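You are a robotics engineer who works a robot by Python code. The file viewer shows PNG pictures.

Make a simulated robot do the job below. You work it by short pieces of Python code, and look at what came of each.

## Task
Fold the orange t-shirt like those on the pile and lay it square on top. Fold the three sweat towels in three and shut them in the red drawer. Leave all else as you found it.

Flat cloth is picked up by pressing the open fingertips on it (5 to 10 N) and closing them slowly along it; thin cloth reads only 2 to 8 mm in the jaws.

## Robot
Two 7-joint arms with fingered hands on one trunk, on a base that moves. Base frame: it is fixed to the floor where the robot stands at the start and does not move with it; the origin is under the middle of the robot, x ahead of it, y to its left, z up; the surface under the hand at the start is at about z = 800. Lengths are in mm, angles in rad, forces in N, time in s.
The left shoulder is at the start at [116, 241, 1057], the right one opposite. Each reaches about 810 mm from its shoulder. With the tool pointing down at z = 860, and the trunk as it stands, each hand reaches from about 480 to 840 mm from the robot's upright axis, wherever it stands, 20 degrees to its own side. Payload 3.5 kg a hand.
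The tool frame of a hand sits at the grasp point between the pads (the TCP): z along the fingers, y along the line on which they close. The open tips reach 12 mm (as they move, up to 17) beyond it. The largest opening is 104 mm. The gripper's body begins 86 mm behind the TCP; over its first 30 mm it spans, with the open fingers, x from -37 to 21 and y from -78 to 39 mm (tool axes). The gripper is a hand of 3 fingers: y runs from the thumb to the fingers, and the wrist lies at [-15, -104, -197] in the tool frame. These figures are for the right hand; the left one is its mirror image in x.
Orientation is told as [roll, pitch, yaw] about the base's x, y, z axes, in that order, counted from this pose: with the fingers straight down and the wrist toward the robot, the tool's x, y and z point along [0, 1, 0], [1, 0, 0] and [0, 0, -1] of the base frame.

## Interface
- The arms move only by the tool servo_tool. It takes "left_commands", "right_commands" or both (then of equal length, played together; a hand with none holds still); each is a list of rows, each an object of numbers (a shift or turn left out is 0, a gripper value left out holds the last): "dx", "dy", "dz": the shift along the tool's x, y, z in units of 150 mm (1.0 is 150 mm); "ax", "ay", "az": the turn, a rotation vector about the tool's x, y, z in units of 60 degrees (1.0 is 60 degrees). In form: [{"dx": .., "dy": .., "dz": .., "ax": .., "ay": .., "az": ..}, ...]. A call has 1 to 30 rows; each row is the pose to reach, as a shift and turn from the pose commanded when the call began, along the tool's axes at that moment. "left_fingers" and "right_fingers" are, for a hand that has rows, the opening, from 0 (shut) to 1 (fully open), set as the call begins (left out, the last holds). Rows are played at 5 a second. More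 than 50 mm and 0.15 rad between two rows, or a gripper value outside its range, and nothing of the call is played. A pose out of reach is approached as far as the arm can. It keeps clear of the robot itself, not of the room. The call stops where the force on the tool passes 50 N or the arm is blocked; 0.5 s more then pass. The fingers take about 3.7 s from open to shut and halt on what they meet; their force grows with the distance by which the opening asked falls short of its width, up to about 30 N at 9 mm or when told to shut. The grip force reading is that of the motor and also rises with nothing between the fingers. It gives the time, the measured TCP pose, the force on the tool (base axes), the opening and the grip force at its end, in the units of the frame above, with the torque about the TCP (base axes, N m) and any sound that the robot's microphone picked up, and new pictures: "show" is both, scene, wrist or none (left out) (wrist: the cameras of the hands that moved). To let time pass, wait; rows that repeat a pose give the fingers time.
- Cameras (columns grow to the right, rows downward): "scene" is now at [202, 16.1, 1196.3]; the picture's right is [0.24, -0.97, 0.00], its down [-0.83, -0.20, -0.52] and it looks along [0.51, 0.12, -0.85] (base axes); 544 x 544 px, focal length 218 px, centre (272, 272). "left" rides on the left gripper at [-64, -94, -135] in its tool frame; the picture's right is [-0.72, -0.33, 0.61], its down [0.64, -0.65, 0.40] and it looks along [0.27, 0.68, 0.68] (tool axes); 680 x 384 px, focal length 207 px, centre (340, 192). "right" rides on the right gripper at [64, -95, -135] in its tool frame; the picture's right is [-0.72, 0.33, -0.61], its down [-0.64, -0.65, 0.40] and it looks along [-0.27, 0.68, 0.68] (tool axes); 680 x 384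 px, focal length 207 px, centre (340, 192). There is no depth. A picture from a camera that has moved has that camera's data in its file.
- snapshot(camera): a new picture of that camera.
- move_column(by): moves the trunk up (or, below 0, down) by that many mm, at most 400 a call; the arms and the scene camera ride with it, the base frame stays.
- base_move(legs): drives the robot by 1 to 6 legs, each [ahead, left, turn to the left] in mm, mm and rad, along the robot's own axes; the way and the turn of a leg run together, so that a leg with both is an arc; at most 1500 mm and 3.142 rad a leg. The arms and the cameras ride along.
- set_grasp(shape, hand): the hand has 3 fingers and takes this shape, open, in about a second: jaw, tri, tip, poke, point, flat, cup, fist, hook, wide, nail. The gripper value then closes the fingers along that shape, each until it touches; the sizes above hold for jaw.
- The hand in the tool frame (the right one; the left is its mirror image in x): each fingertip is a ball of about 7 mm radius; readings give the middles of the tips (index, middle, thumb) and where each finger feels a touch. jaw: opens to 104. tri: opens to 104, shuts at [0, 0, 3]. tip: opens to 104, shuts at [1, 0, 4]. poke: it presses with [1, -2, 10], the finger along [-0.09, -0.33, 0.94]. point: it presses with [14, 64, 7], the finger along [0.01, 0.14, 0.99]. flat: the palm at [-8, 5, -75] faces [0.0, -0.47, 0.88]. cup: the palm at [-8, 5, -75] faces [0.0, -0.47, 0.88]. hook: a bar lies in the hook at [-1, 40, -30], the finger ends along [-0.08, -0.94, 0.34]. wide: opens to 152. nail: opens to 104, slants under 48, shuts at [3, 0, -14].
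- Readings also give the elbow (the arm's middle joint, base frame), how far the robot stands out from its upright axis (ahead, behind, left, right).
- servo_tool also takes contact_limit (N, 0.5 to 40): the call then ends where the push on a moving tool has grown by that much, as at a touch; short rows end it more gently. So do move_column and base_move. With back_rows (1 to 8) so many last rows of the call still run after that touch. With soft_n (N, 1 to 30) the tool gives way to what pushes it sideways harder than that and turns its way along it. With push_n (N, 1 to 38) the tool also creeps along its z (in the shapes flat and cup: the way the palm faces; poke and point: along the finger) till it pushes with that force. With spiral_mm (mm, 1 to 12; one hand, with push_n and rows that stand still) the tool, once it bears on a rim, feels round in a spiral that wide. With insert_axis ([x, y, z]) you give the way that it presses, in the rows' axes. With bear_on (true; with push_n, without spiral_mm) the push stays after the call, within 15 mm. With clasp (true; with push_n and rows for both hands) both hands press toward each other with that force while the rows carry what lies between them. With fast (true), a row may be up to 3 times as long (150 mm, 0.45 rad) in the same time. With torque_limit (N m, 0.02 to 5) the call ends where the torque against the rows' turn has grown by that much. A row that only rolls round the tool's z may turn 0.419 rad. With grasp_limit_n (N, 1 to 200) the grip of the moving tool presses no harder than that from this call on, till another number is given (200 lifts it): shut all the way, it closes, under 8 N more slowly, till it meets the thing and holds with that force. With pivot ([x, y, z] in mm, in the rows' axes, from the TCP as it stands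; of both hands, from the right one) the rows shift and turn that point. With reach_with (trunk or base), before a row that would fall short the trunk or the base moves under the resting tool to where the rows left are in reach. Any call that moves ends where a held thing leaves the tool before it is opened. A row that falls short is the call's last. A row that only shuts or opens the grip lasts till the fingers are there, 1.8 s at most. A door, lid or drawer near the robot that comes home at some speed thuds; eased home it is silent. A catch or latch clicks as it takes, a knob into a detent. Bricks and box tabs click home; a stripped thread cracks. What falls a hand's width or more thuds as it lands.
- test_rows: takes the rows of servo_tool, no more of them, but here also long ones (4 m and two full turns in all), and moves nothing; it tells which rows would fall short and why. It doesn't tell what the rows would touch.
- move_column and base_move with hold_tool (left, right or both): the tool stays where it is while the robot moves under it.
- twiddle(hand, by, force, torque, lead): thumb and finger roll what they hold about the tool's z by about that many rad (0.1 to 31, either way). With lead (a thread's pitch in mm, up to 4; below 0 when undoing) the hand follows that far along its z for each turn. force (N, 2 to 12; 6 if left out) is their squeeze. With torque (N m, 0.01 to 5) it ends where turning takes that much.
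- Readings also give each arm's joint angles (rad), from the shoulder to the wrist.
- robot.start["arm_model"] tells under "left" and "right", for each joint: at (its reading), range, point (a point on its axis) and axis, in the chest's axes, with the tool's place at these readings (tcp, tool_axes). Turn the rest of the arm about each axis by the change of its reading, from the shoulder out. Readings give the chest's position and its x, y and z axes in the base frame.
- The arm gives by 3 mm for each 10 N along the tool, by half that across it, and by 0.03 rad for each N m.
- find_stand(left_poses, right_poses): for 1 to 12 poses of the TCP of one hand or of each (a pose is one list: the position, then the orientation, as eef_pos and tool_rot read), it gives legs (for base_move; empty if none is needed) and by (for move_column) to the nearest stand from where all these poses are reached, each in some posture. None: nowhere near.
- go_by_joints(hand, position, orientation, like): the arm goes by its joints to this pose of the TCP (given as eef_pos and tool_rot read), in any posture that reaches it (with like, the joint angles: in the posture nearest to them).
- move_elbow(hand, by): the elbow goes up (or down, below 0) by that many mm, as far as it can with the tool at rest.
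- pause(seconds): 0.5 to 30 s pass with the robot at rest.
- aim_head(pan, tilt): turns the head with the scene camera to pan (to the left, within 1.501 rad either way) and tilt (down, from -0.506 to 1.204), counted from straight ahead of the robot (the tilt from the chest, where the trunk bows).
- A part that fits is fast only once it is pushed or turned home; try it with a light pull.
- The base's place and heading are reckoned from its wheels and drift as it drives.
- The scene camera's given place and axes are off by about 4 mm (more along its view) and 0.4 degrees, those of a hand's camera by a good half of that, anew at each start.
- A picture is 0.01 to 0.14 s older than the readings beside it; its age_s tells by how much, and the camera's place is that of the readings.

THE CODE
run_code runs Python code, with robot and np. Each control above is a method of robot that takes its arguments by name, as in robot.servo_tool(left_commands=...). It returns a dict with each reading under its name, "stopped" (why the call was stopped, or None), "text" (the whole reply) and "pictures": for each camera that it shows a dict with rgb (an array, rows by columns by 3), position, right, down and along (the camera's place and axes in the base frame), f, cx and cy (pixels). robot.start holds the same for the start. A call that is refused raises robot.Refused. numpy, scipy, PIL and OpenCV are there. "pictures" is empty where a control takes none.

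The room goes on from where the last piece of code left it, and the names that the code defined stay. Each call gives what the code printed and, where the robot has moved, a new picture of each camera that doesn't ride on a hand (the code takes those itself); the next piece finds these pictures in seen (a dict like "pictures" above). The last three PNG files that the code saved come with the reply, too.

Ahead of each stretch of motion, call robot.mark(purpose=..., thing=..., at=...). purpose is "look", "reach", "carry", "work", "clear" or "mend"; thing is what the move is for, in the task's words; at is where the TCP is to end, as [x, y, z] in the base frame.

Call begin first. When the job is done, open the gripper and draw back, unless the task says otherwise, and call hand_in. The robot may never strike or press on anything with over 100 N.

Request:
begin()

```text
The code runs in /workdir/runs/start0.
time_s: 0.0
left_eef_pos: [476.4, 259.5, 894.6]
left_tool_rot: [0.0, 0.0, 0.0]
left_ft_force: [0.0, 0.0, 0.0]
left_wrist_torque: [0.0, 0.0, 0.0]
left_finger_gap: 103.7
left_finger_force: 0.0
left_shape: jaw
left_fingertips: [[-6.1, 58.3, 2.4], [11.4, 58.8, 4.5], [-0.1, -59.2, 1.8]]
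left_joint angles: [0.995, 0.937, -0.417, 2.417, 0.92, -1.847, 0.915]
left_elbow: [260.0, 477.0, 934.0]
right_eef_pos: [529.3, -203.2, 989.6]
right_tool_rot: [-0.002, 0.002, 0.002]
right_ft_force: [0.0, 0.0, 0.0]
right_wrist_torque: [0.0, 0.0, 0.0]
right_finger_gap: 103.5
right_finger_force: 0.2
right_shape: jaw
right_fingertips: [[6.1, 58.6, 3.8], [-10.5, 58.8, 3.8], [-0.3, -59.3, 2.3]]
right_joint angles: [1.88, 0.881, -1.138, 2.115, 1.22, -1.712, 1.122]
right_elbow: [328.0, -457.0, 1077.0]
trunk travel left (down, up): [-157.0, 597.0]
robot x, y, heading: [3.6, 1.0, 0.001]
stands out: [610.0, 240.0, 550.0, 530.0]
chest position: [97.2, -0.0, 1062.8]
chest axes: [[0.9629, 0.0, -0.2699], [0.0, 1.0, 0.0], [0.2699, 0.0, 0.9629]]
head pan, tilt: [0.237, 1.025]
at 0 s; pictures: scene
```

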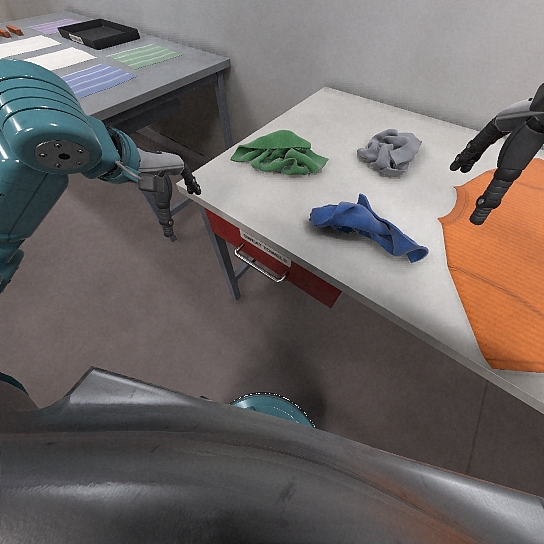

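```python
import numpy as np, cv2, json
from PIL import Image
s=robot.start
for k,v in s.items():
    if k=='pictures':
        for c,p in v.items(): print(c,{a:(b if a!='rgb' else b.shape) for a,b in p.items()})
    elif k!='text': print(k,v)
print([m for m in dir(robot) if not m.startswith('_')])
def save(p,name,k=2):
    im=p['rgb'] if isinstance(p,dict) else p
    im=cv2.resize(np.ascontiguousarray(im),None,fx=k,fy=k,interpolation=cv2.INTER_CUBIC)
    Image.fromarray(im).save(name)
for c in ['scene','left','right']:
    r=robot.snapshot(camera=c)
    save(r['pictures'][c],c+'.png')
print(r['text'])
```

```text
stopped None
time_s 0.0
left_eef_pos [476.4, 259.5, 894.6]
left_tool_rot [0.0, 0.0, 0.0]
left_ft_force [0.0, 0.0, 0.0]
left_wrist_torque [0.0, 0.0, 0.0]
left_finger_gap 103.7
left_finger_force 0.0
left_shape jaw
left_fingertips [[-6.1, 58.3, 2.4], [11.4, 58.8, 4.5], [-0.1, -59.2, 1.8]]
left_joint angles [0.995, 0.937, -0.417, 2.417, 0.92, -1.847, 0.915]
left_elbow [260.0, 477.0, 934.0]
right_eef_pos [529.3, -203.2, 989.6]
right_tool_rot [-0.002, 0.002, 0.002]
right_ft_force [0.0, 0.0, 0.0]
right_wrist_torque [0.0, 0.0, 0.0]
right_finger_gap 103.5
right_finger_force 0.2
right_shape jaw
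right_fingertips [[6.1, 58.6, 3.8], [-10.5, 58.8, 3.8], [-0.3, -59.3, 2.3]]
right_joint angles [1.88, 0.881, -1.138, 2.115, 1.22, -1.712, 1.122]
right_elbow [328.0, -457.0, 1077.0]
trunk travel left (down, up) [-157.0, 597.0]
robot x, y, heading [3.6, 1.0, 0.001]
stands out [610.0, 240.0, 550.0, 530.0]
chest position [97.2, -0.0, 1062.8]
chest axes [[0.9629, 0.0, -0.2699], [0.0, 1.0, 0.0], [0.2699, 0.0, 0.9629]]
head pan, tilt [0.237, 1.025]
scene {'position': array([ 202. ,   16.1, 1196.3]), 'right': array([ 0.2351, -0.972 ,  0.    ]), 'down': array([-0.8301, -0.2008, -0.5202]), 'along': array([ 0.5056,  0.1223, -0.8541]), 'f': 217.7, 'cx': 272.0, 'cy': 272.0, 'age_s': 0.02, 'rgb': (544, 544, 3)}
right {'position': array([ 434.8, -139.6, 1124.2]), 'right': array([ 0.3294, -0.717 ,  0.6143]), 'down': array([-0.6516, -0.6435, -0.4017]), 'along': array([ 0.6833, -0.2679, -0.6791]), 'f': 206.8, 'cx': 340.0, 'cy': 192.0, 'age_s': 0.025, 'rgb': (384, 680, 3)}
left {'position': array([ 381.8,  195.5, 1030.2]), 'right': array([-0.3265, -0.7196, -0.6128]), 'down': array([-0.6538,  0.6402, -0.4034]), 'along': array([ 0.6826,  0.2689, -0.6796]), 'f': 206.8, 'cx': 340.0, 'cy': 192.0, 'age_s': 0.051, 'rgb': (384, 680, 3)}
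arm_model {'left': {'at': [0.99536, 0.93672, -0.41696, 2.41676, 0.92049, -1.84743, 0.91473], 'range': [[-1.15192, 2.96706], [-0.40143, 2.56563], [-2.56563, 2.56563], [0.03491, 2.51327], [-2.86234, 2.86234], [-2.00713, 2.00713], [-3.00197, 3.00197]], 'point': [[20.0, 173.5, 0.0], [20.0, 240.5, 0.0], [65.0, 313.4, -29.2], [192.1, 476.6, -80.3], [230.5, 418.9, -17.4], [256.9, 274.6, 102.3], [300.6, 274.6, 68.9]], 'axis': [[0.0, -1.0, 0.0], [0.5442, 0.0, 0.8389], [-0.497, -0.8056, 0.3224], [0.3976, -0.5417, -0.7406], [-0.1394, 0.7621, -0.6322], [-0.4811, -0.6102, -0.6294], [-0.7945, 0.0001, 0.6072]], 'slides': [False, False, False, False, False, False, False], 'tcp': [410.6, 259.5, -59.6], 'tool_axes': [[0.0, 1.0, -0.0002], [0.9631, 0.0001, 0.2691], [0.2691, -0.0002, -0.9631]]}, 'right': {'at': [1.88042, 0.88069, -1.13778, 2.11482, 1.21999, -1.71217, 1.1226], 'range': [[-1.15192, 2.96706], [-0.40143, 2.56563], [-2.56563, 2.56563], [0.03491, 2.51327], [-2.86234, 2.86234], [-2.00713, 2.00713], [-3.00197, 3.00197]], 'point': [[20.0, -173.5, 0.0], [20.0, -240.5, 0.0], [74.9, -310.3, 17.6], [218.4, -456.5, 76.1], [254.4, -387.2, 127.8], [282.3, -218.1, 208.1], [326.0, -218.1, 174.7]], 'axis': [[0.0, -1.0, 0.0], [0.3047, 0.0, -0.9524], [0.6064, -0.7711, 0.194], [-0.5848, -0.2671, 0.766], [0.1473, 0.8936, 0.4241], [0.5481, -0.4306, 0.717], [0.7944, -0.0003, -0.6074]], 'slides': [False, False, False, False, False, False, False], 'tcp': [435.9, -203.1, 46.1], 'tool_axes': [[-0.0017, 1.0, -0.0026], [0.9632, 0.0023, 0.2689], [0.2689, -0.0021, -0.9632]]}}
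['Refused', 'start']
taken
at 0 s; pictures: scene.png, left.png, right.png
```

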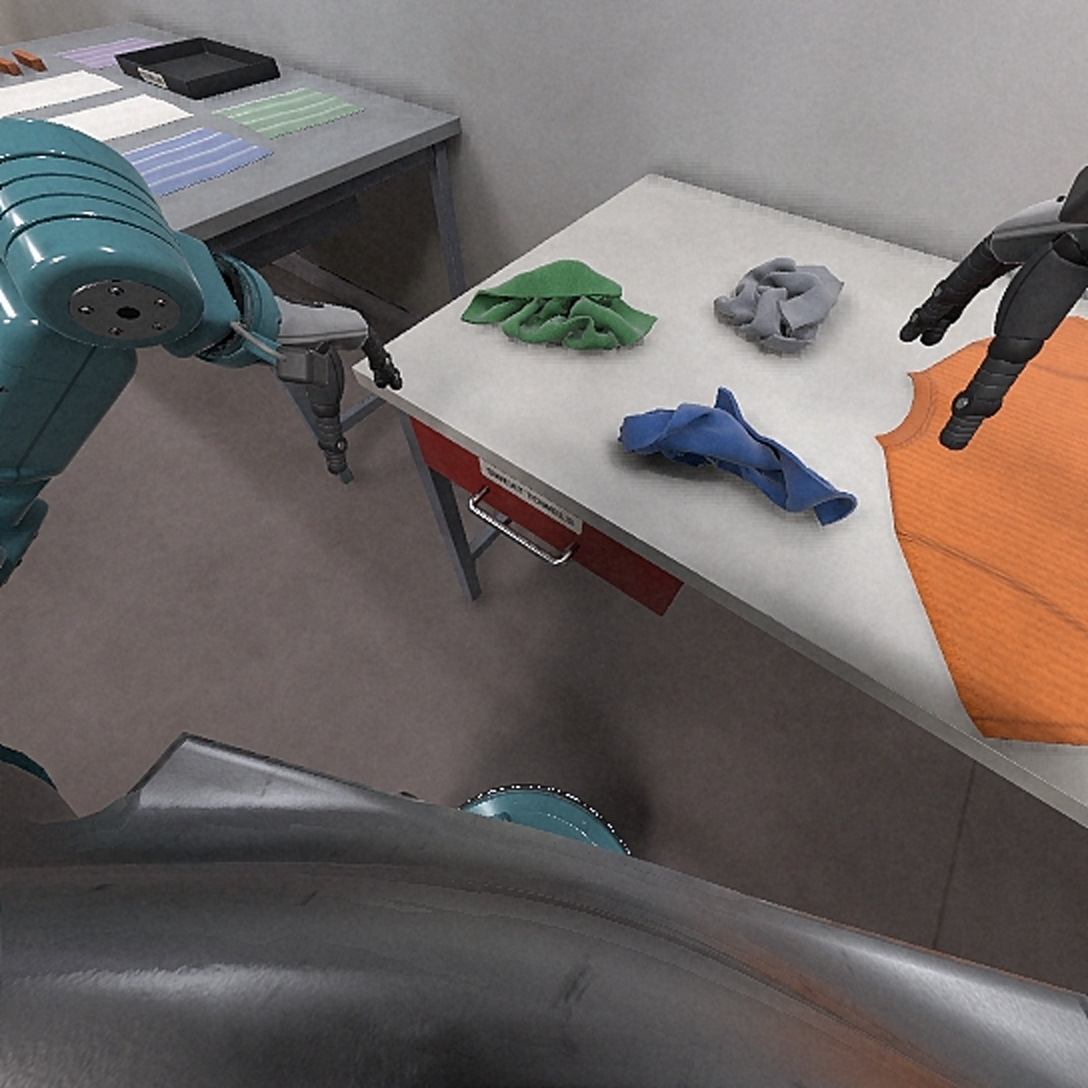

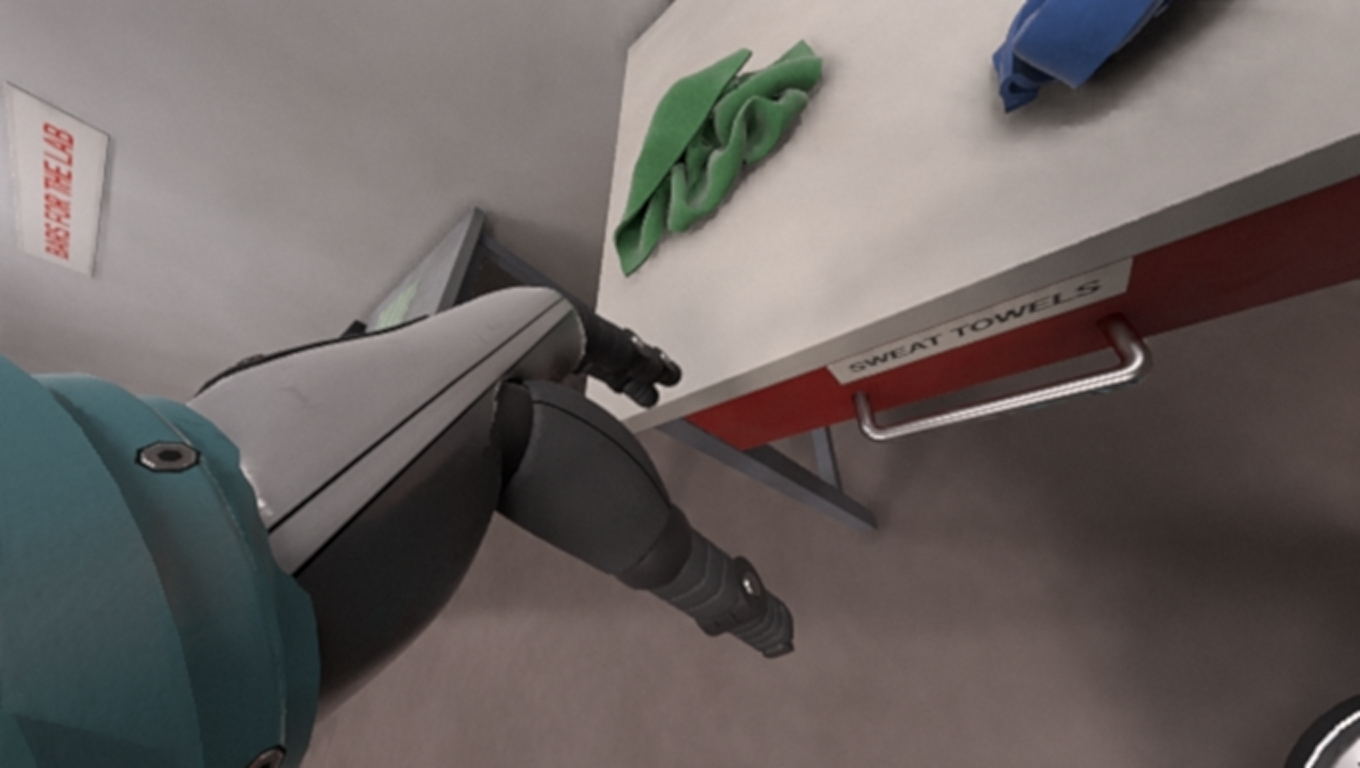

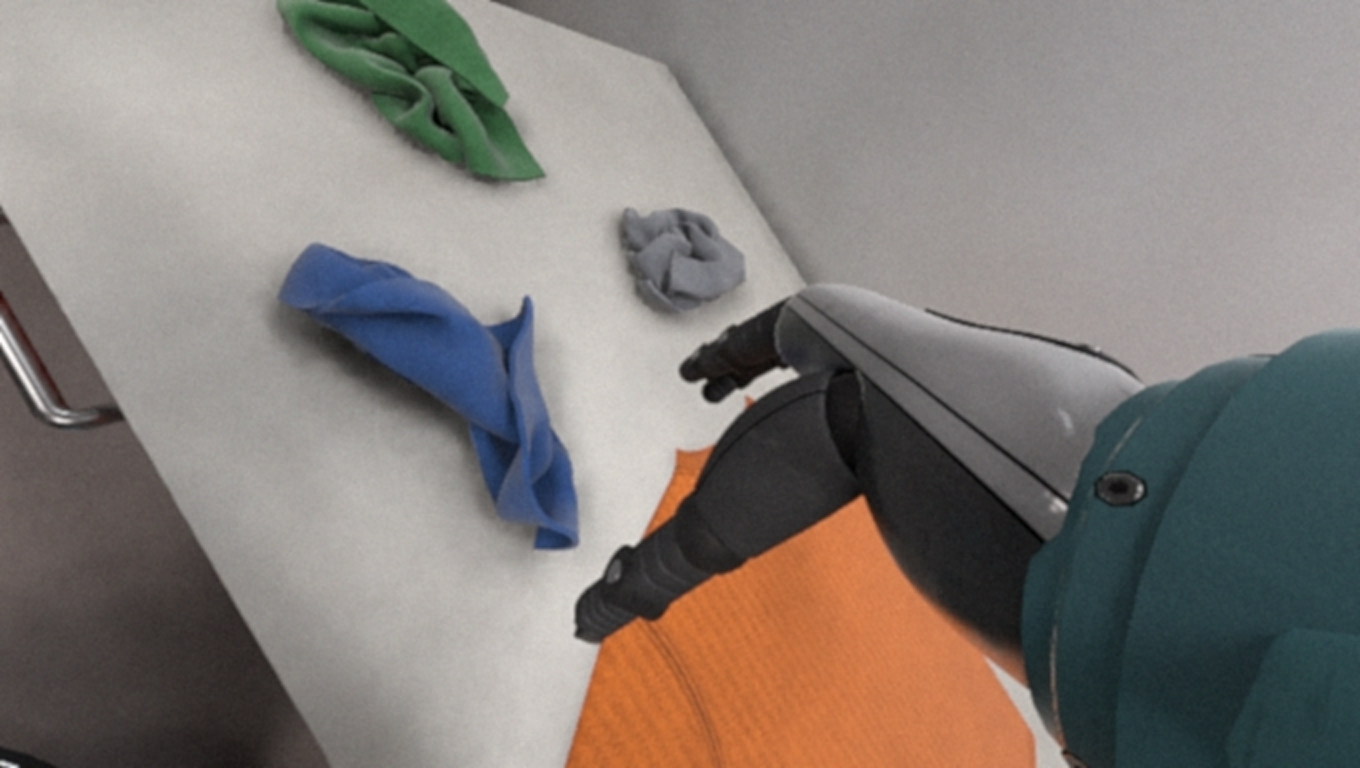

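```python
P0=robot.snapshot(camera='scene')['pictures']['scene']
L0=robot.snapshot(camera='left')['pictures']['left']
R0=robot.snapshot(camera='right')['pictures']['right']
robot.mark(purpose='look',thing='orange t-shirt and the pile',at=[529,-203,990])
r=robot.aim_head(pan=-0.75,tilt=0.6)
print(r['text'])
P1=r['pictures']['scene']
save(P1,'scene.png')
```

```text
time_s: 1.7
left_eef_pos: [476.4, 259.5, 894.6]
left_tool_rot: [0.0, 0.0, 0.0]
left_ft_force: [0.0, -0.3, 0.0]
left_wrist_torque: [0.04, 0.0, 0.02]
left_finger_gap: 103.7
left_finger_force: 0.1
left_shape: jaw
left_fingertips: [[-6.1, 58.3, 2.4], [11.4, 58.8, 4.5], [-0.1, -59.2, 1.8]]
left_joint angles: [0.995, 0.937, -0.417, 2.417, 0.92, -1.847, 0.915]
left_elbow: [260.0, 477.0, 934.0]
right_eef_pos: [529.3, -203.1, 989.6]
right_tool_rot: [-0.002, 0.002, 0.002]
right_ft_force: [-0.1, -0.1, 0.0]
right_wrist_torque: [0.01, -0.02, 0.0]
right_finger_gap: 103.5
right_finger_force: 0.1
right_shape: jaw
right_fingertips: [[6.1, 58.6, 3.8], [-10.5, 58.8, 3.8], [-0.3, -59.3, 2.3]]
right_joint angles: [1.88, 0.881, -1.138, 2.115, 1.22, -1.712, 1.122]
right_elbow: [328.0, -456.0, 1077.0]
trunk travel left (down, up): [-157.0, 597.0]
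robot x, y, heading: [3.6, 1.0, 0.001]
stands out: [610.0, 240.0, 550.0, 530.0]
chest position: [97.2, -0.0, 1062.8]
chest axes: [[0.9629, 0.0, -0.2699], [0.0, 1.0, 0.0], [0.2699, 0.0, 0.9629]]
head pan, tilt: [-0.75, 0.6]
at 2 s; pictures: scene, scene.png
```

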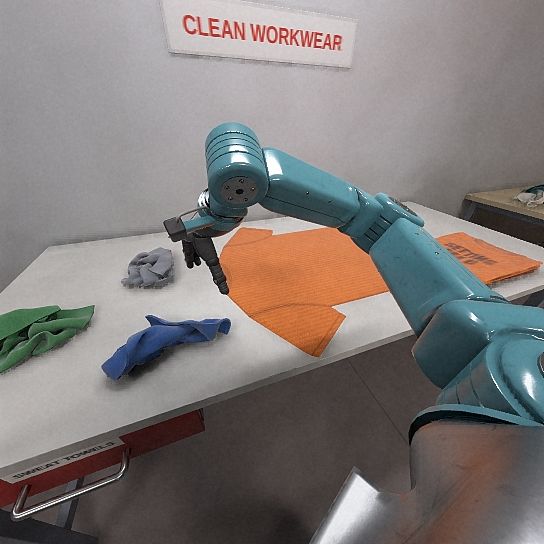

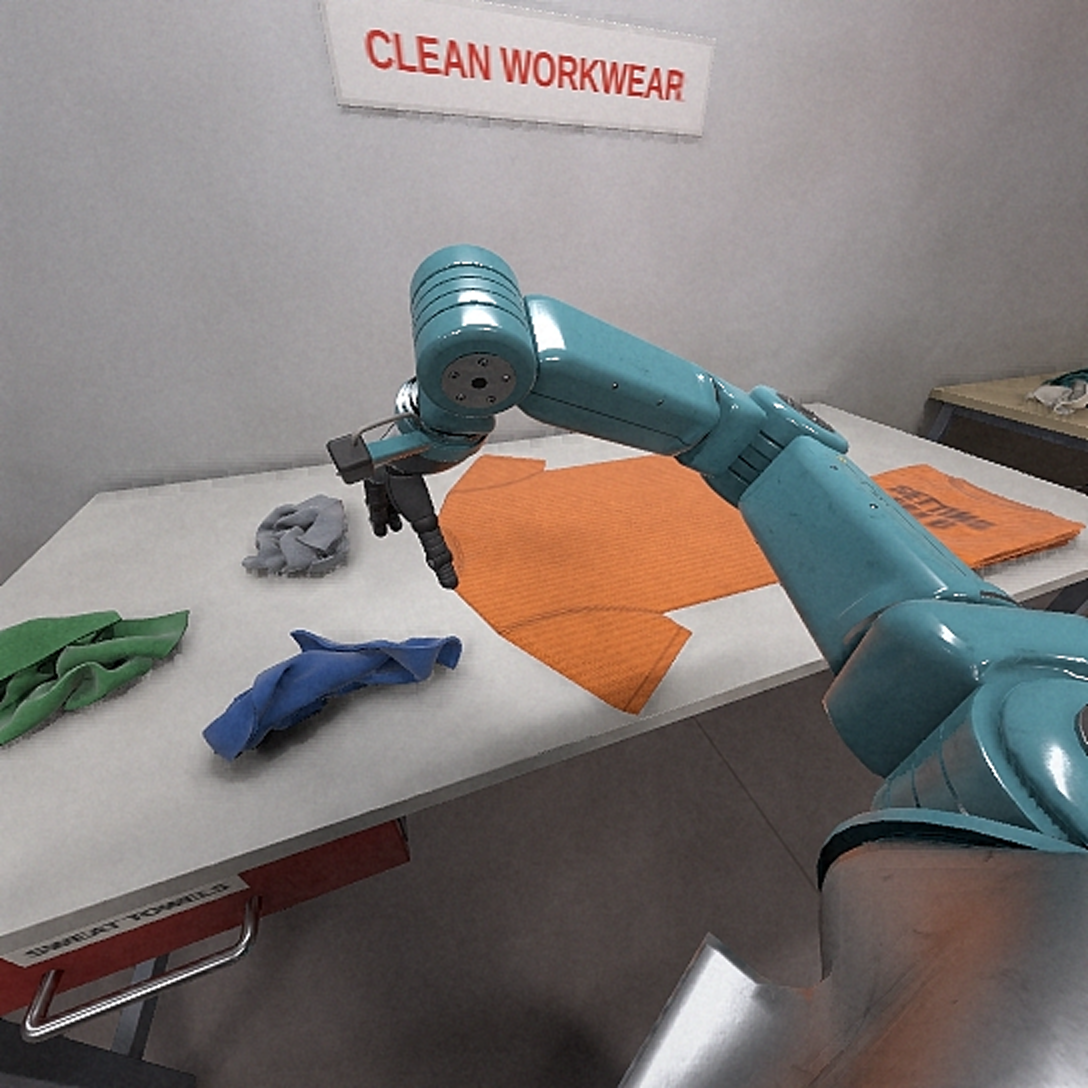

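```python
def ray(p,u,v):
    d=np.array(p['along'])+np.array(p['right'])*(u-p['cx'])/p['f']+np.array(p['down'])*(v-p['cy'])/p['f']
    return np.array(p['position'],float),d/np.linalg.norm(d)
def onz(p,u,v,z=800):
    o,d=ray(p,u,v); return o+d*(z-o[2])/d[2]
def proj(p,X):
    X=np.asarray(X,float)-p['position']
    zc=X@p['along']
    return np.stack([p['cx']+p['f']*(X@p['right'])/zc,p['cy']+p['f']*(X@p['down'])/zc],-1)
def tri(obs):
    A=np.zeros((3,3));b=np.zeros(3)
    for p,u,v in obs:
        o,d=ray(p,u,v);M=np.eye(3)-np.outer(d,d);A+=M;b+=M@o
    X=np.linalg.solve(A,b)
    return X,[np.round(proj(p,X)-[u,v],1) for p,u,v in obs]
print('far left corner',tri([(P0,325.5,87),(R0,333,32),(P1,49,246.5)]))
print('near left corner',onz(P0,176.5,183),onz(L0,316,210))
print('collar near',tri([(P0,438,218.5),(R0,338.5,225)]))
print('green tip',tri([(P0,328.5,158.5),(R0,272,88),(P1,94,305.5),(L0,402,20)]))
def ortho(p,x0,x1,y0,y1,z=800,s=1.0,grid=100):
    # image up = +x, left = +y
    xs=np.arange(x1,x0,-1/s); ys=np.arange(y1,y0,-1/s)
    X,Y=np.meshgrid(xs,ys,indexing='ij')
    W=np.stack([X,Y,np.full_like(X,z)],-1)
    uv=proj(p,W).astype(np.float32)
    back=((W-p['position'])@p['along'])<=0
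    uv[back]=-100
    im=cv2.remap(np.ascontiguousarray(p['rgb']),uv[...,0]-0.5,uv[...,1]-0.5,cv2.INTER_CUBIC)
    if grid:
        ov=im.copy()
        for x in range(int(np.ceil(x0/grid))*grid,int(x1)+1,grid):
            r_=int((x1-x)*s); cv2.line(ov,(0,r_),(im.shape[1],r_),(255,255,0),1); cv2.putText(im,str(x),(2,r_-2),0,0.4,(255,0,0),1);cv2.putText(ov,str(x),(2,r_-2),0,0.4,(255,0,0),1)
        for y in range(int(np.ceil(y0/grid))*grid,int(y1)+1,grid):
            c=int((y1-y)*s); cv2.line(ov,(c,0),(c,im.shape[0]),(255,255,0),1); cv2.putText(im,str(y),(c+2,12),0,0.4,(255,0,0),1);cv2.putText(ov,str(y),(c+2,12),0,0.4,(255,0,0),1)
        im=cv2.addWeighted(im,0.7,ov,0.3,0)
    return im
Image.fromarray(ortho(P0,-200,1400,-1700,600,s=0.6)).save('o0.png')
Image.fromarray(ortho(P1,-200,1400,-1700,600,s=0.6)).save('o1.png')
```

```text
far left corner (array([1393.35871318,   65.94789927,  811.22221228]), [array([ 0.3, -0.5]), array([ 0.9, -0.6]), array([0.1, 1.5])])
near left corner [660.32826072 405.8218746  800.        ] [619.15011682 341.4815863  800.        ]
collar near (array([ 686.32381331, -296.56173787,  799.66933556]), [array([0.8, 0.4]), array([-0.4, -0.9])])
green tip (array([855.0181336 ,  -3.58767462, 812.61574638]), [array([0.8, 1.1]), array([ 0.7, -1.6]), array([0.4, 1.7]), array([-1.5, -1. ])])
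at 2 s; pictures: o0.png, o1.png
```

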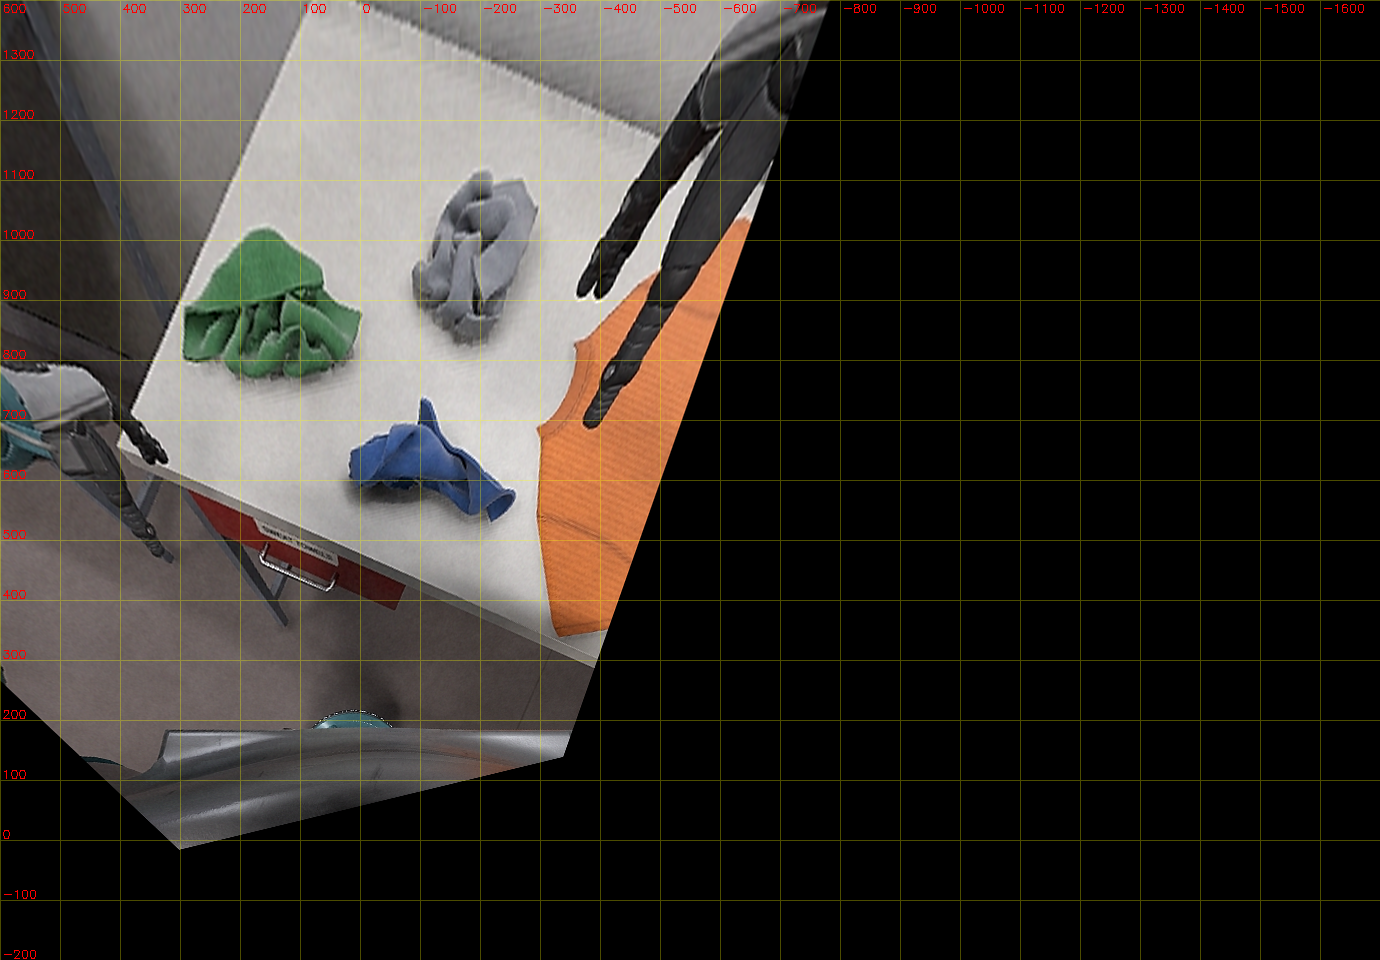

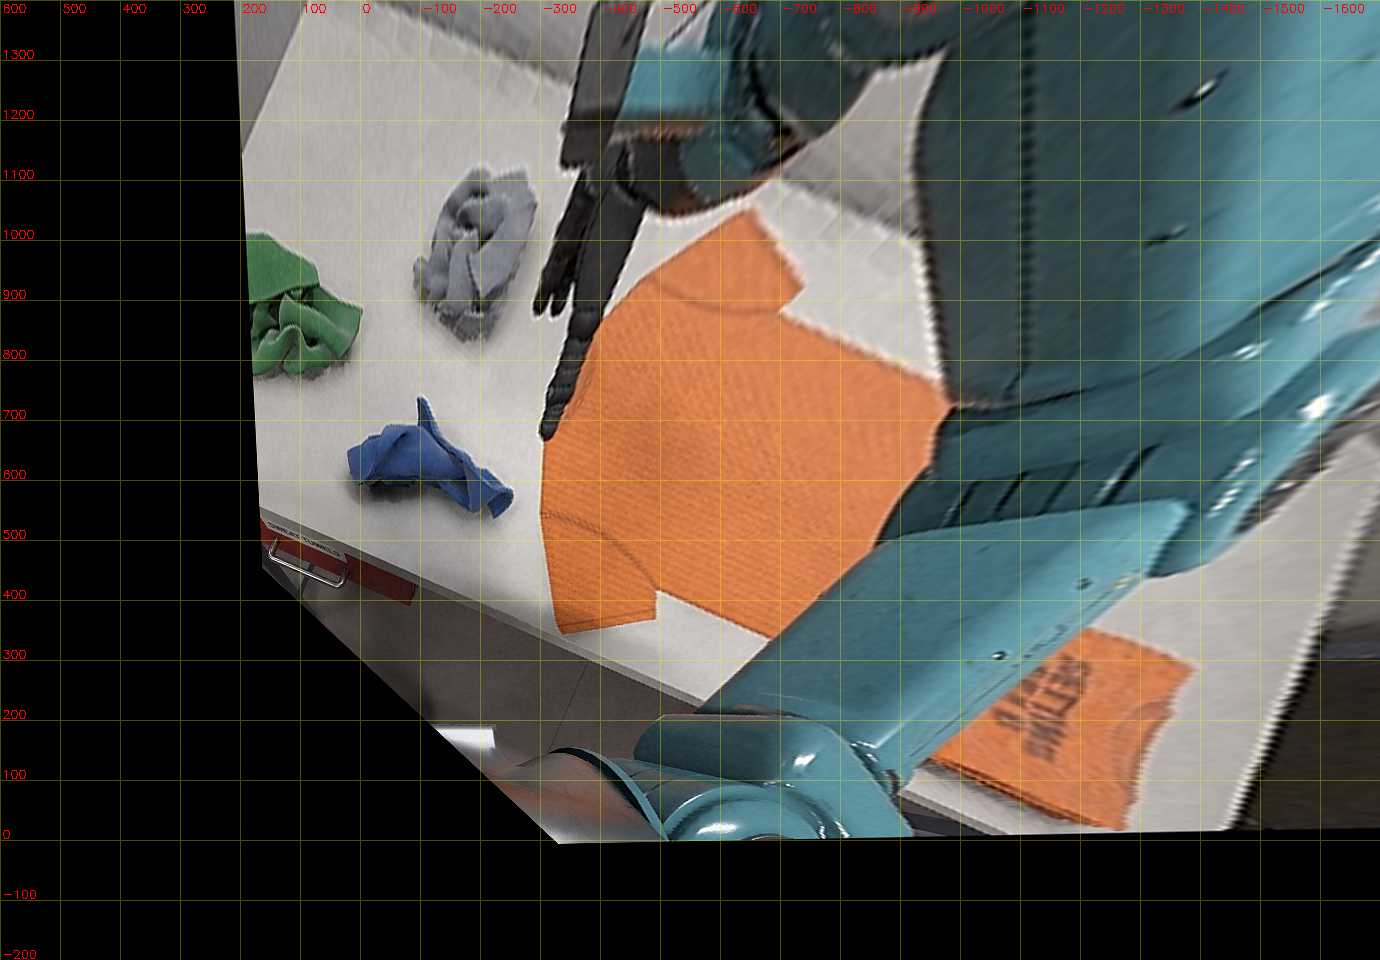

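```python
from scipy.spatial.transform import Rotation as Rot, Slerp
def crop(p,u0,v0,u1,v1,k=5,name='c.png',grid=10):
    im=cv2.resize(np.ascontiguousarray(p['rgb'][v0:v1,u0:u1]),None,fx=k,fy=k,interpolation=cv2.INTER_CUBIC)
    if grid:
        for u in range(int(np.ceil(u0/grid))*grid,u1,grid):
            cv2.line(im,((u-u0)*k,0),((u-u0)*k,6),(255,255,0),1)
            if u%(2*grid)==0: cv2.putText(im,str(u),((u-u0)*k-10,18),0,0.4,(255,255,0),1)
        for v in range(int(np.ceil(v0/grid))*grid,v1,grid):
            cv2.line(im,(0,(v-v0)*k),(6,(v-v0)*k),(255,255,0),1)
            if v%(2*grid)==0: cv2.putText(im,str(v),(8,(v-v0)*k+4),0,0.4,(255,255,0),1)
    Image.fromarray(im).save(name)
a=onz(P0,200,197);b=onz(P0,543,404);c=onz(P1,0,466);d=onz(P1,410,330);e=onz(P1,543,288)
for q in (a,b,c,d,e): print(q)
pts=np.array([a,b,c,d,e])[:,:2]
k=np.polyfit(pts[:,1],pts[:,0],1);print(k,np.arctan(k[0]))
TH=-np.arctan(k[0])
def T2B(x,y,z): return np.array([x*np.cos(TH)-y*np.sin(TH),x*np.sin(TH)+y*np.cos(TH),z])
def B2T(p): return np.array([p[0]*np.cos(TH)+p[1]*np.sin(TH),-p[0]*np.sin(TH)+p[1]*np.cos(TH),p[2]])
print([B2T(q).round() for q in (a,b,c,d,e)])
def pose(x,y,z,r=0,p=0,yw=0): return [float(v) for v in T2B(x,y,z)]+[r,p,yw+TH]
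for lp,rp in [([pose(1180,-170,810),pose(760,-170,810)],[pose(1070,-660,810),pose(860,-660,810)]),
              ([pose(1070,-170,810),pose(860,-170,810)],[pose(1070,-660,810),pose(860,-660,810)]),
              ([pose(500,-170,810),pose(880,-170,810)],[pose(600,-660,810),pose(780,-660,810)])]:
    r=robot.find_stand(left_poses=lp,right_poses=rp); print(r)
crop(P1,400,200,544,310,k=7)
```

```text
[621.16493937 317.30838325 800.        ]
[ 301.94203282 -393.72460842  800.        ]
[560.69903421 168.63761847 800.        ]
[ 234.28292027 -567.87703793  800.        ]
[   10.89438928 -1055.62819798   800.        ]
[4.45476986e-01 4.82227005e+02] 0.41908622449242583
[array([438., 543., 800.]), array([ 436., -237.,  800.]), array([444., 382., 800.]), array([ 445., -423.,  800.]), array([ 440., -960.,  800.])]
{'stopped': None, 'text': 'legs: None\nby: None', 'legs': None, 'by': None, 'pictures': {}}
{'stopped': None, 'text': 'legs: None\nby: None', 'legs': None, 'by': None, 'pictures': {}}
{'stopped': None, 'text': 'legs: [[150.0, -450.0, 0.0], [0.0, 0.0, -0.524]]\nby: 200.0', 'legs': [[150.0, -450.0, 0.0], [0.0, 0.0, -0.524]], 'by': 200.0, 'pictures': {}}
at 2 s; pictures: scene, c.png
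```

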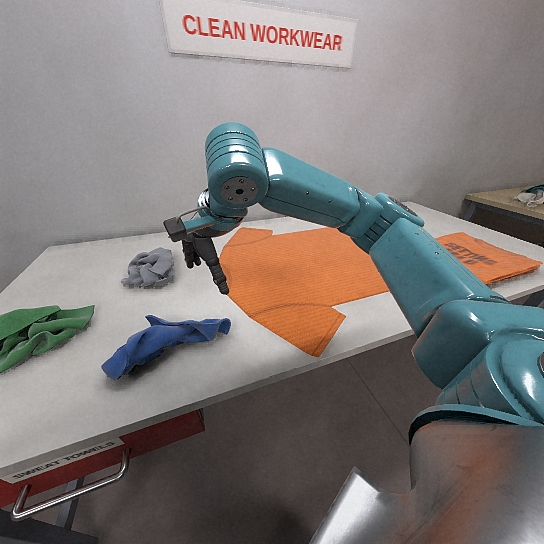

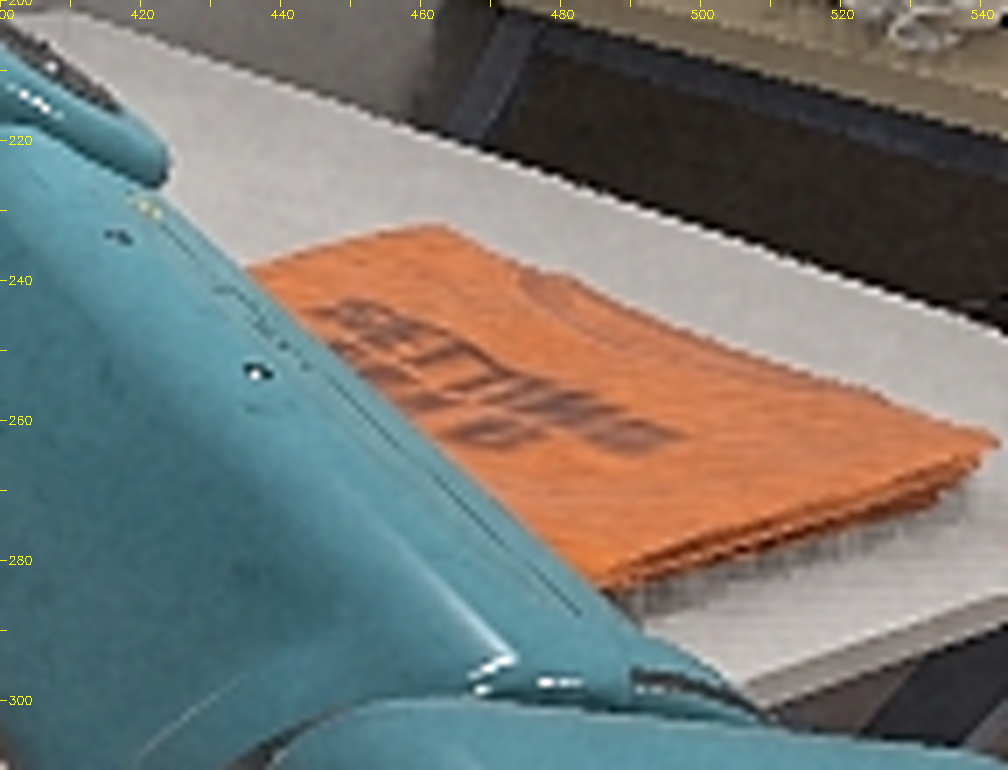

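```python
from scipy.optimize import least_squares
AM=robot.start['arm_model']
R0m=np.array([[0,1,0],[1,0,0],[0,0,-1.]]).T
def rpy2R(r): return Rot.from_euler('xyz',r).as_matrix()@R0m
def R2rpy(R): return Rot.from_matrix(R@R0m.T).as_euler('xyz')
def rodr(a,t):
    K=np.array([[0,-a[2],a[1]],[a[2],0,-a[0]],[-a[1],a[0],0]]);return np.eye(3)+np.sin(t)*K+(1-np.cos(t))*K@K
for h in AM:
    AM[h]['A']=[np.array(a)/np.linalg.norm(a) for a in AM[h]['axis']]
    AM[h]['P']=[np.array(a) for a in AM[h]['point']]
def fk(h,q,full=False):
    m=AM[h];R=np.eye(3);t=np.zeros(3);pts=[];axs=[]
    for i in range(7):
        pts.append(R@m['P'][i]+t);axs.append(R@m['A'][i])
        Ri=rodr(m['A'][i],q[i]-m['at'][i]);ti=m['P'][i]-Ri@m['P'][i]
        t=R@ti+t;R=R@Ri
    p=R@np.array(m['tcp'])+t;Rt=R@np.array(m['tool_axes']).T
    return (p,Rt,np.array(pts),np.array(axs)) if full else (p,Rt)
def ik(h,p,R,q0=None,it=60):
    m=AM[h];lo,hi=np.array(m['range']).T;q=np.array(m['at'] if q0 is None else q0,float)
    for k in range(it):
        pp,RR,pts,axs=fk(h,q,True)
        e=np.r_[(p-pp)/300,Rot.from_matrix(R@RR.T).as_rotvec()]
        if np.linalg.norm(e)<2e-3: break
        J=np.vstack([np.cross(axs,pp-pts).T/300,axs.T])
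        for _ in range(2):
            dq=J.T@np.linalg.solve(J@J.T+2e-3*np.eye(6),e)
            bad=((q>=hi-0.031)&(dq>0))|((q<=lo+0.031)&(dq<0))
            if not bad.any():break
            J=J.copy();J[:,bad]=0
        n=np.abs(dq).max()
        if n>0.3:dq*=0.3/n
        q=np.clip(q+dq,lo+0.03,hi-0.03)
    return q,np.linalg.norm(e)*300
def reachmap(h,cpos,pitch,rpy,z,xs,ys):
    C=Rot.from_euler('y',pitch).as_matrix()
    print(h,cpos,pitch,rpy,z);print('     ',' '.join('%4d'%y for y in ys))
    for x in xs:
        row=[]
        for y in ys:
            p=C.T@(np.array([x,y,z])-cpos);R=C.T@rpy2R(rpy)
            q,e=ik(h,p,R)
            if e>2: q,e=ik(h,p,R,[0.8,0.5,-0.3,1.5,0.5,-1,0.5])
            row.append('   #' if e<2 else '   .')
        print('%5d'%x,' '.join(row))
xs=range(1000,250,-50);ys=range(200,-601,-100)
reachmap('right',np.array([97,0,1063]),0.273,[0,0,0],810,xs,ys)
reachmap('right',np.array([97,0,1063]),0.273,[0,0,1.57],810,xs,ys)
reachmap('right',np.array([97,0,1063]),0.273,[0,0,0.8],810,xs,ys)
for x in [700,800,900,1000]:
    print(x,robot.find_stand(left_poses=[[x,240,810,0,0,0]],right_poses=[[x,-240,810,0,0,0]])['text'])
```

```text
right [  97    0 1063] 0.273 [0, 0, 0] 810
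       200  100    0 -100 -200 -300 -400 -500 -600
 1000    .    .    .    .    .    .    .    .    .
  950    .    .    .    .    .    .    .    .    .
  900    .    .    .    .    .    .    .    .    .
  850    .    .    .    .    .    .    .    .    .
  800    .    .    .    .    #    .    .    .    .
  750    .    .    #    #    #    #    #    .    .
  700    .    .    #    #    #    #    #    #    .
  650    .    #    #    #    #    #    #    #    #
  600    .    #    #    #    #    #    #    #    #
  550    .    #    #    #    #    #    #    #    #
  500    .    #    #    #    #    #    #    #    #
  450    .    #    #    #    .    #    #    #    #
  400    .    #    #    .    .    .    #    #    #
  350    .    #    #    .    .    .    .    #    #
  300    .    #    #    .    .    .    .    #    #
right [  97    0 1063] 0.273 [0, 0, 1.57] 810
       200  100    0 -100 -200 -300 -400 -500 -600
 1000    .    .    .    .    .    .    .    .    .
  950    .    .    .    .    .    .    .    .    .
  900    .    .    .    .    .    .    .    .    .
  850    .    .    .    .    .    .    .    .    .
  800    .    .    .    .    .    .    .    .    .
  750    .    .    .    .    .    .    .    .    .
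  700    .    .    .    .    .    .    .    .    .
  650    .    .    #    #    #    #    .    .    .
  600    .    #    #    #    #    #    #    .    .
  550    #    #    #    #    #    #    #    #    .
  500    #    #    #    #    #    #    #    #    .
  450    #    #    #    #    #    #    #    #    #
  400    #    #    #    #    #    #    #    #    #
  350    #    #    #    #    #    #    #    #    #
  300    #    #    #    .    .    #    #    #    #
right [  97    0 1063] 0.273 [0, 0, 0.8] 810
       200  100    0 -100 -200 -300 -400 -500 -600
 1000    .    .    .    .    .    .    .    .    .
  950    .    .    .    .    .    .    .    .    .
  900    .    .    .    .    .    .    .    .    .
  850    .    .    .    .    .    .    .    .    .
  800    .    .    .    .    .    .    .    .    .
  750    .    .    .    #    #    .    .    .    .
  700    .    #    #    #    #    #    #    .    .
  650    .    #    #    #    #    #    #    .    .
  600    #    #    #    #    #    #    #    #    .
  550    #    #    #    #    #    #    #    #    #
  500    #    #    #    #    #    #    #    #    #
  450    #    #    #    #    #    #    #    #    #
  400    #    #    #    .    .    #    #    #    #
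  350    #    #    .    .    .    .    #    #    #
  300    #    #    .    .    .    .    #    #    #
700 legs: []
by: -100.0
800 legs: [[75.0, 0.0, 0.0]]
by: -100.0
900 legs: [[225.0, 0.0, 0.0]]
by: 0.0
1000 legs: [[300.0, 75.0, 0.0]]
by: 0.0
at 2 s; pictures: scene
```

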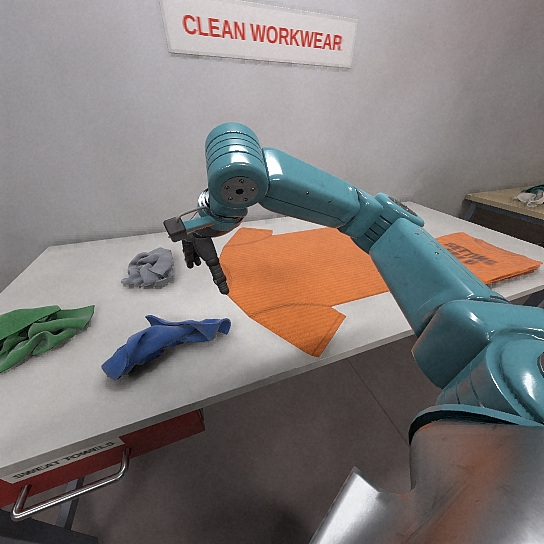

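```python
ST={}
def upd(r,show=True):
    ST.update({k:v for k,v in r.items() if k not in('pictures','text')})
    if show:
        o=['t %.1f'%r['time_s'],'stopped: %s'%r['stopped']]
        for h in('left','right'):
            o.append('%s T%s rot%s F%s gap %.1f gf %.1f'%(h[0],B2T(r[h+'_eef_pos']).round(1),(np.array(r[h+'_tool_rot'])-[0,0,TH]).round(2),r[h+'_ft_force'],r[h+'_finger_gap'],r[h+'_finger_force']))
        known=set(robot.start.keys())
        ex={k:v for k,v in r.items() if k not in known}
        print(' | '.join(o),ex if ex else '')
    return r
def base():
    x,y,a=ST['robot x, y, heading'];p=B2T([x,y,0]);return np.array([p[0],p[1],a-TH])
def leg_to(X,Y,A=0):
    x,y,a=base();d=np.array([X-x,Y-y]);t=A-a
    d=np.array([[np.cos(a),np.sin(a)],[-np.sin(a),np.cos(a)]])@d
    if abs(t)>1e-4:
        V=np.array([[np.sin(t),-(1-np.cos(t))],[1-np.cos(t),np.sin(t)]])/t
        d=np.linalg.solve(V,d)
    return [float(d[0]),float(d[1]),float(t)]
upd(robot.start)
robot.mark(purpose='reach',thing='orange t-shirt',at=[float(v) for v in T2B(680,-700,1190)])
r=upd(robot.move_column(by=200));print(r['chest position'],r['chest axes'],r['trunk travel left (down, up)'])
lg=leg_to(130,-500);print(lg)
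r=upd(robot.base_move(legs=[lg]));print(r['text']);print(base())
save(r['pictures']['scene'],'scene.png');P2=r['pictures']['scene']
```

```text
t 0.0 | stopped: None | l T[329.6 430.9 894.6] rot[0.   0.   0.42] F[0.0, 0.0, 0.0] gap 103.7 gf 0.0 | r T[566.2  29.8 989.6] rot[-0.    0.    0.42] F[0.0, 0.0, 0.0] gap 103.5 gf 0.2 
t 4.7 | stopped: None | l T[ 330.2  430.6 1093.7] rot[ 0.   -0.    0.42] F[0.0, -0.2, 0.1] gap 103.7 gf 0.1 | r T[ 566.5   30.  1189.1] rot[0.   0.   0.42] F[0.1, 0.1, -0.2] gap 103.5 gf 0.2 
[31.1, -0.2, 1263.1] [[0.9963, 0.0, -0.0862], [0.0, 1.0, 0.0001], [0.0862, -0.0001, 0.9963]] [-357.0, 397.0]
[19.623867935532935, -521.6898421806432, -0.42008622449242583]
t 7.8 | stopped: None | l T[ 605.3 -250.1 1094.2] rot[ 0. -0. -0.] F[-0.2, -0.1, -0.1] gap 103.7 gf 0.1 | r T[ 656.4 -712.6 1189.4] rot[0. 0. 0.] F[0.1, -0.2, -0.5] gap 103.7 gf 0.0 
time_s: 7.8
left_eef_pos: [451.1, -474.8, 1094.2]
left_tool_rot: [0.0, -0.003, -0.422]
left_ft_force: [-0.2, -0.1, -0.1]
left_wrist_torque: [0.0, -0.05, 0.01]
left_finger_gap: 103.7
left_finger_force: 0.1
left_shape: jaw
left_fingertips: [[-6.1, 58.3, 2.4], [11.4, 58.8, 4.5], [-0.1, -59.2, 1.8]]
left_joint angles: [0.894, 0.813, -0.49, 2.166, 0.808, -1.789, 0.764]
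left_elbow: [300.0, -198.0, 1130.0]
right_eef_pos: [309.6, -918.0, 1189.4]
right_tool_rot: [0.0, 0.0, -0.419]
right_ft_force: [0.1, -0.2, -0.5]
right_wrist_torque: [0.01, -0.05, 0.02]
right_finger_gap: 103.7
right_finger_force: 0.0
right_shape: jaw
right_fingertips: [[6.1, 58.6, 3.8], [-10.5, 58.8, 3.8], [-0.3, -59.3, 2.3]]
right_joint angles: [1.44, 0.667, -0.841, 1.852, 0.969, -1.817, 0.857]
right_elbow: [14.0, -1014.0, 1226.0]
trunk travel left (down, up): [-357.0, 397.0]
robot x, y, heading: [-92.1, -517.4, -0.42]
stands out: [610.0, 240.0, 530.0, 490.0]
chest position: [-61.6, -528.5, 1263.1]
chest axes: [[0.9085, -0.409, -0.0863], [0.4104, 0.9119, -0.0008], [0.0791, -0.0347, 0.9963]]
head pan, tilt: [-0.75, 0.6]
[ 1.26413701e+02 -5.10102682e+02 -9.13775508e-04]
at 8 s; pictures: scene, scene.png
```

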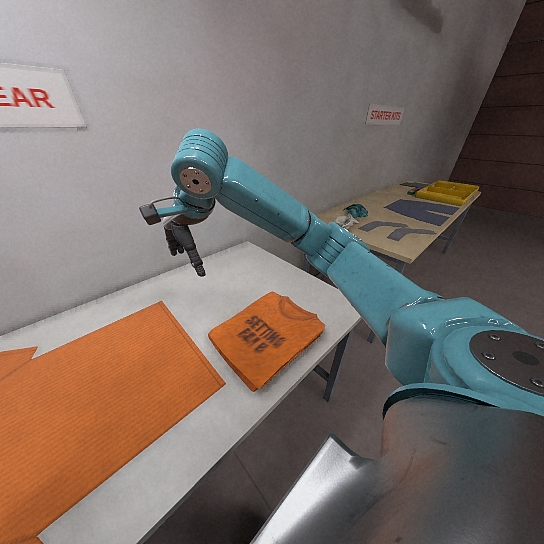

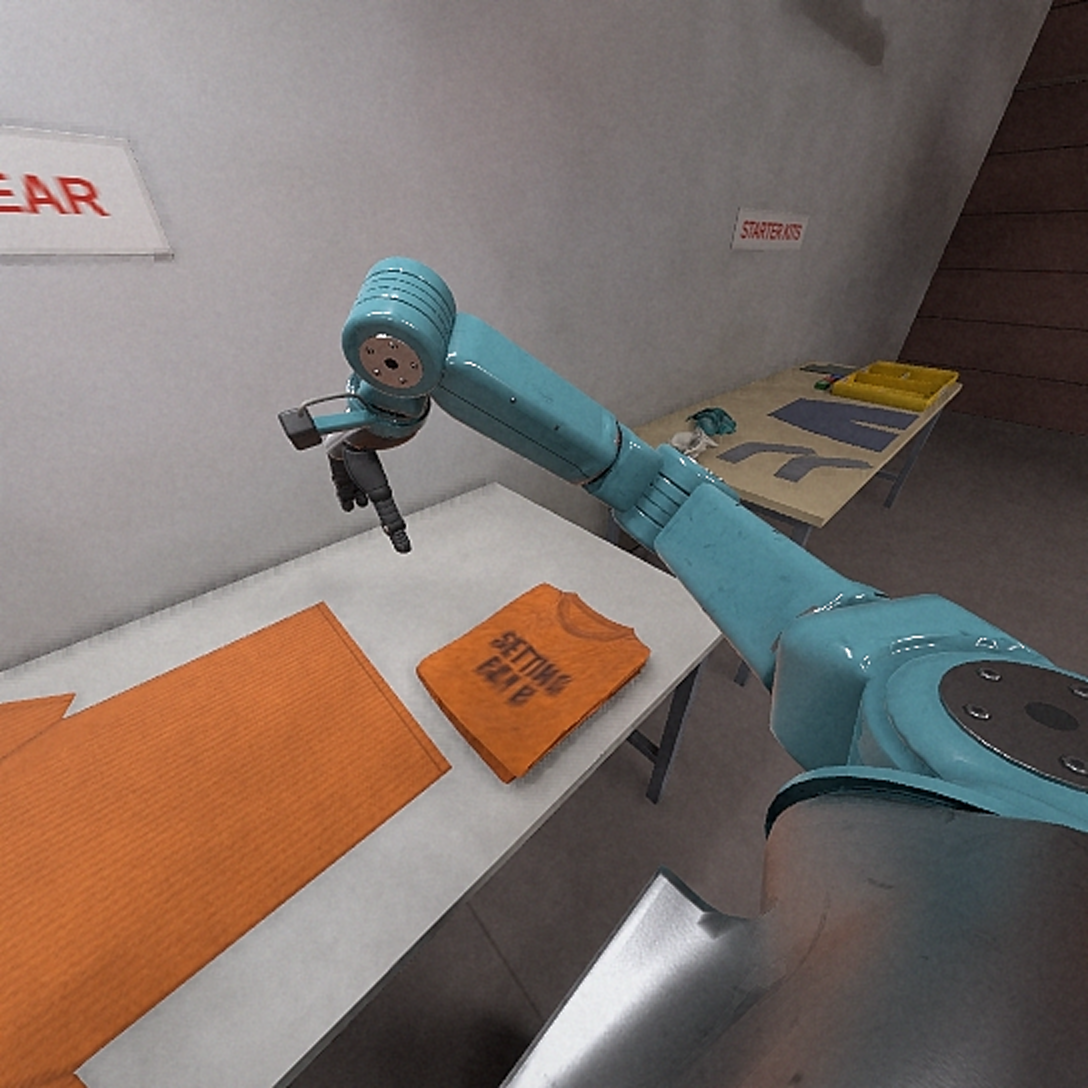

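```python
robot.mark(purpose='look',thing='orange t-shirt',at=ST['right_eef_pos'])
r=upd(robot.aim_head(pan=0.05,tilt=0.75));P3=r['pictures']['scene']
def orthoT(p,x0,x1,y0,y1,z=800,s=1.0,grid=100,al=0.25):
    xs=x1-(np.arange(int((x1-x0)*s))+0.5)/s; ys=y1-(np.arange(int((y1-y0)*s))+0.5)/s
    X,Y=np.meshgrid(xs,ys,indexing='ij')
    W=np.moveaxis(T2B(X,Y,np.full_like(X,z)),0,-1)
    uv=proj(p,W).astype(np.float32)
    uv[((W-p['position'])@p['along'])<=0]=-100
    im=cv2.remap(np.ascontiguousarray(p['rgb']),uv[...,0]-0.5,uv[...,1]-0.5,cv2.INTER_CUBIC)
    if grid:
        ov=im.copy()
        for x in range(int(np.ceil(x0/grid))*grid,int(x1)+1,grid):
            r_=int((x1-x)*s); cv2.line(ov,(0,r_),(im.shape[1],r_),(0,255,255),1)
        for y in range(int(np.ceil(y0/grid))*grid,int(y1)+1,grid):
            c=int((y1-y)*s); cv2.line(ov,(c,0),(c,im.shape[0]),(0,255,255),1)
        im=cv2.addWeighted(im,1-al,ov,al,0)
        for x in range(int(np.ceil(x0/grid))*grid,int(x1)+1,grid): cv2.putText(im,str(x),(2,int((x1-x)*s)-2),0,0.4,(255,0,0),1)
        for y in range(int(np.ceil(y0/grid))*grid,int(y1)+1,grid): cv2.putText(im,str(y),(int((y1-y)*s)+2,12),0,0.4,(255,0,0),1)
    return im
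def sv(im,n): Image.fromarray(im).save(n)
def snap(c): return robot.snapshot(camera=c)['pictures'][c]
R3=snap('right');L3=snap('left')
sv(orthoT(P3,400,1300,-1250,150,s=1),'o0.png')
sv(orthoT(P2,400,1300,-1400,-300,s=1),'o1.png')
sv(np.vstack([cv2.resize(L3['rgb'],None,fx=1.5,fy=1.5),cv2.resize(R3['rgb'],None,fx=1.5,fy=1.5)]),'w.png')
```

```text
t 9.4 | stopped: None | l T[ 605.1 -251.8 1094.6] rot[ 0. -0. -0.] F[0.0, 0.0, 0.1] gap 103.7 gf 0.0 | r T[ 656.2 -714.3 1189.4] rot[0. 0. 0.] F[0.0, 0.1, -0.1] gap 103.7 gf 0.0
at 9 s; pictures: scene, o0.png, o1.png, w.png
```

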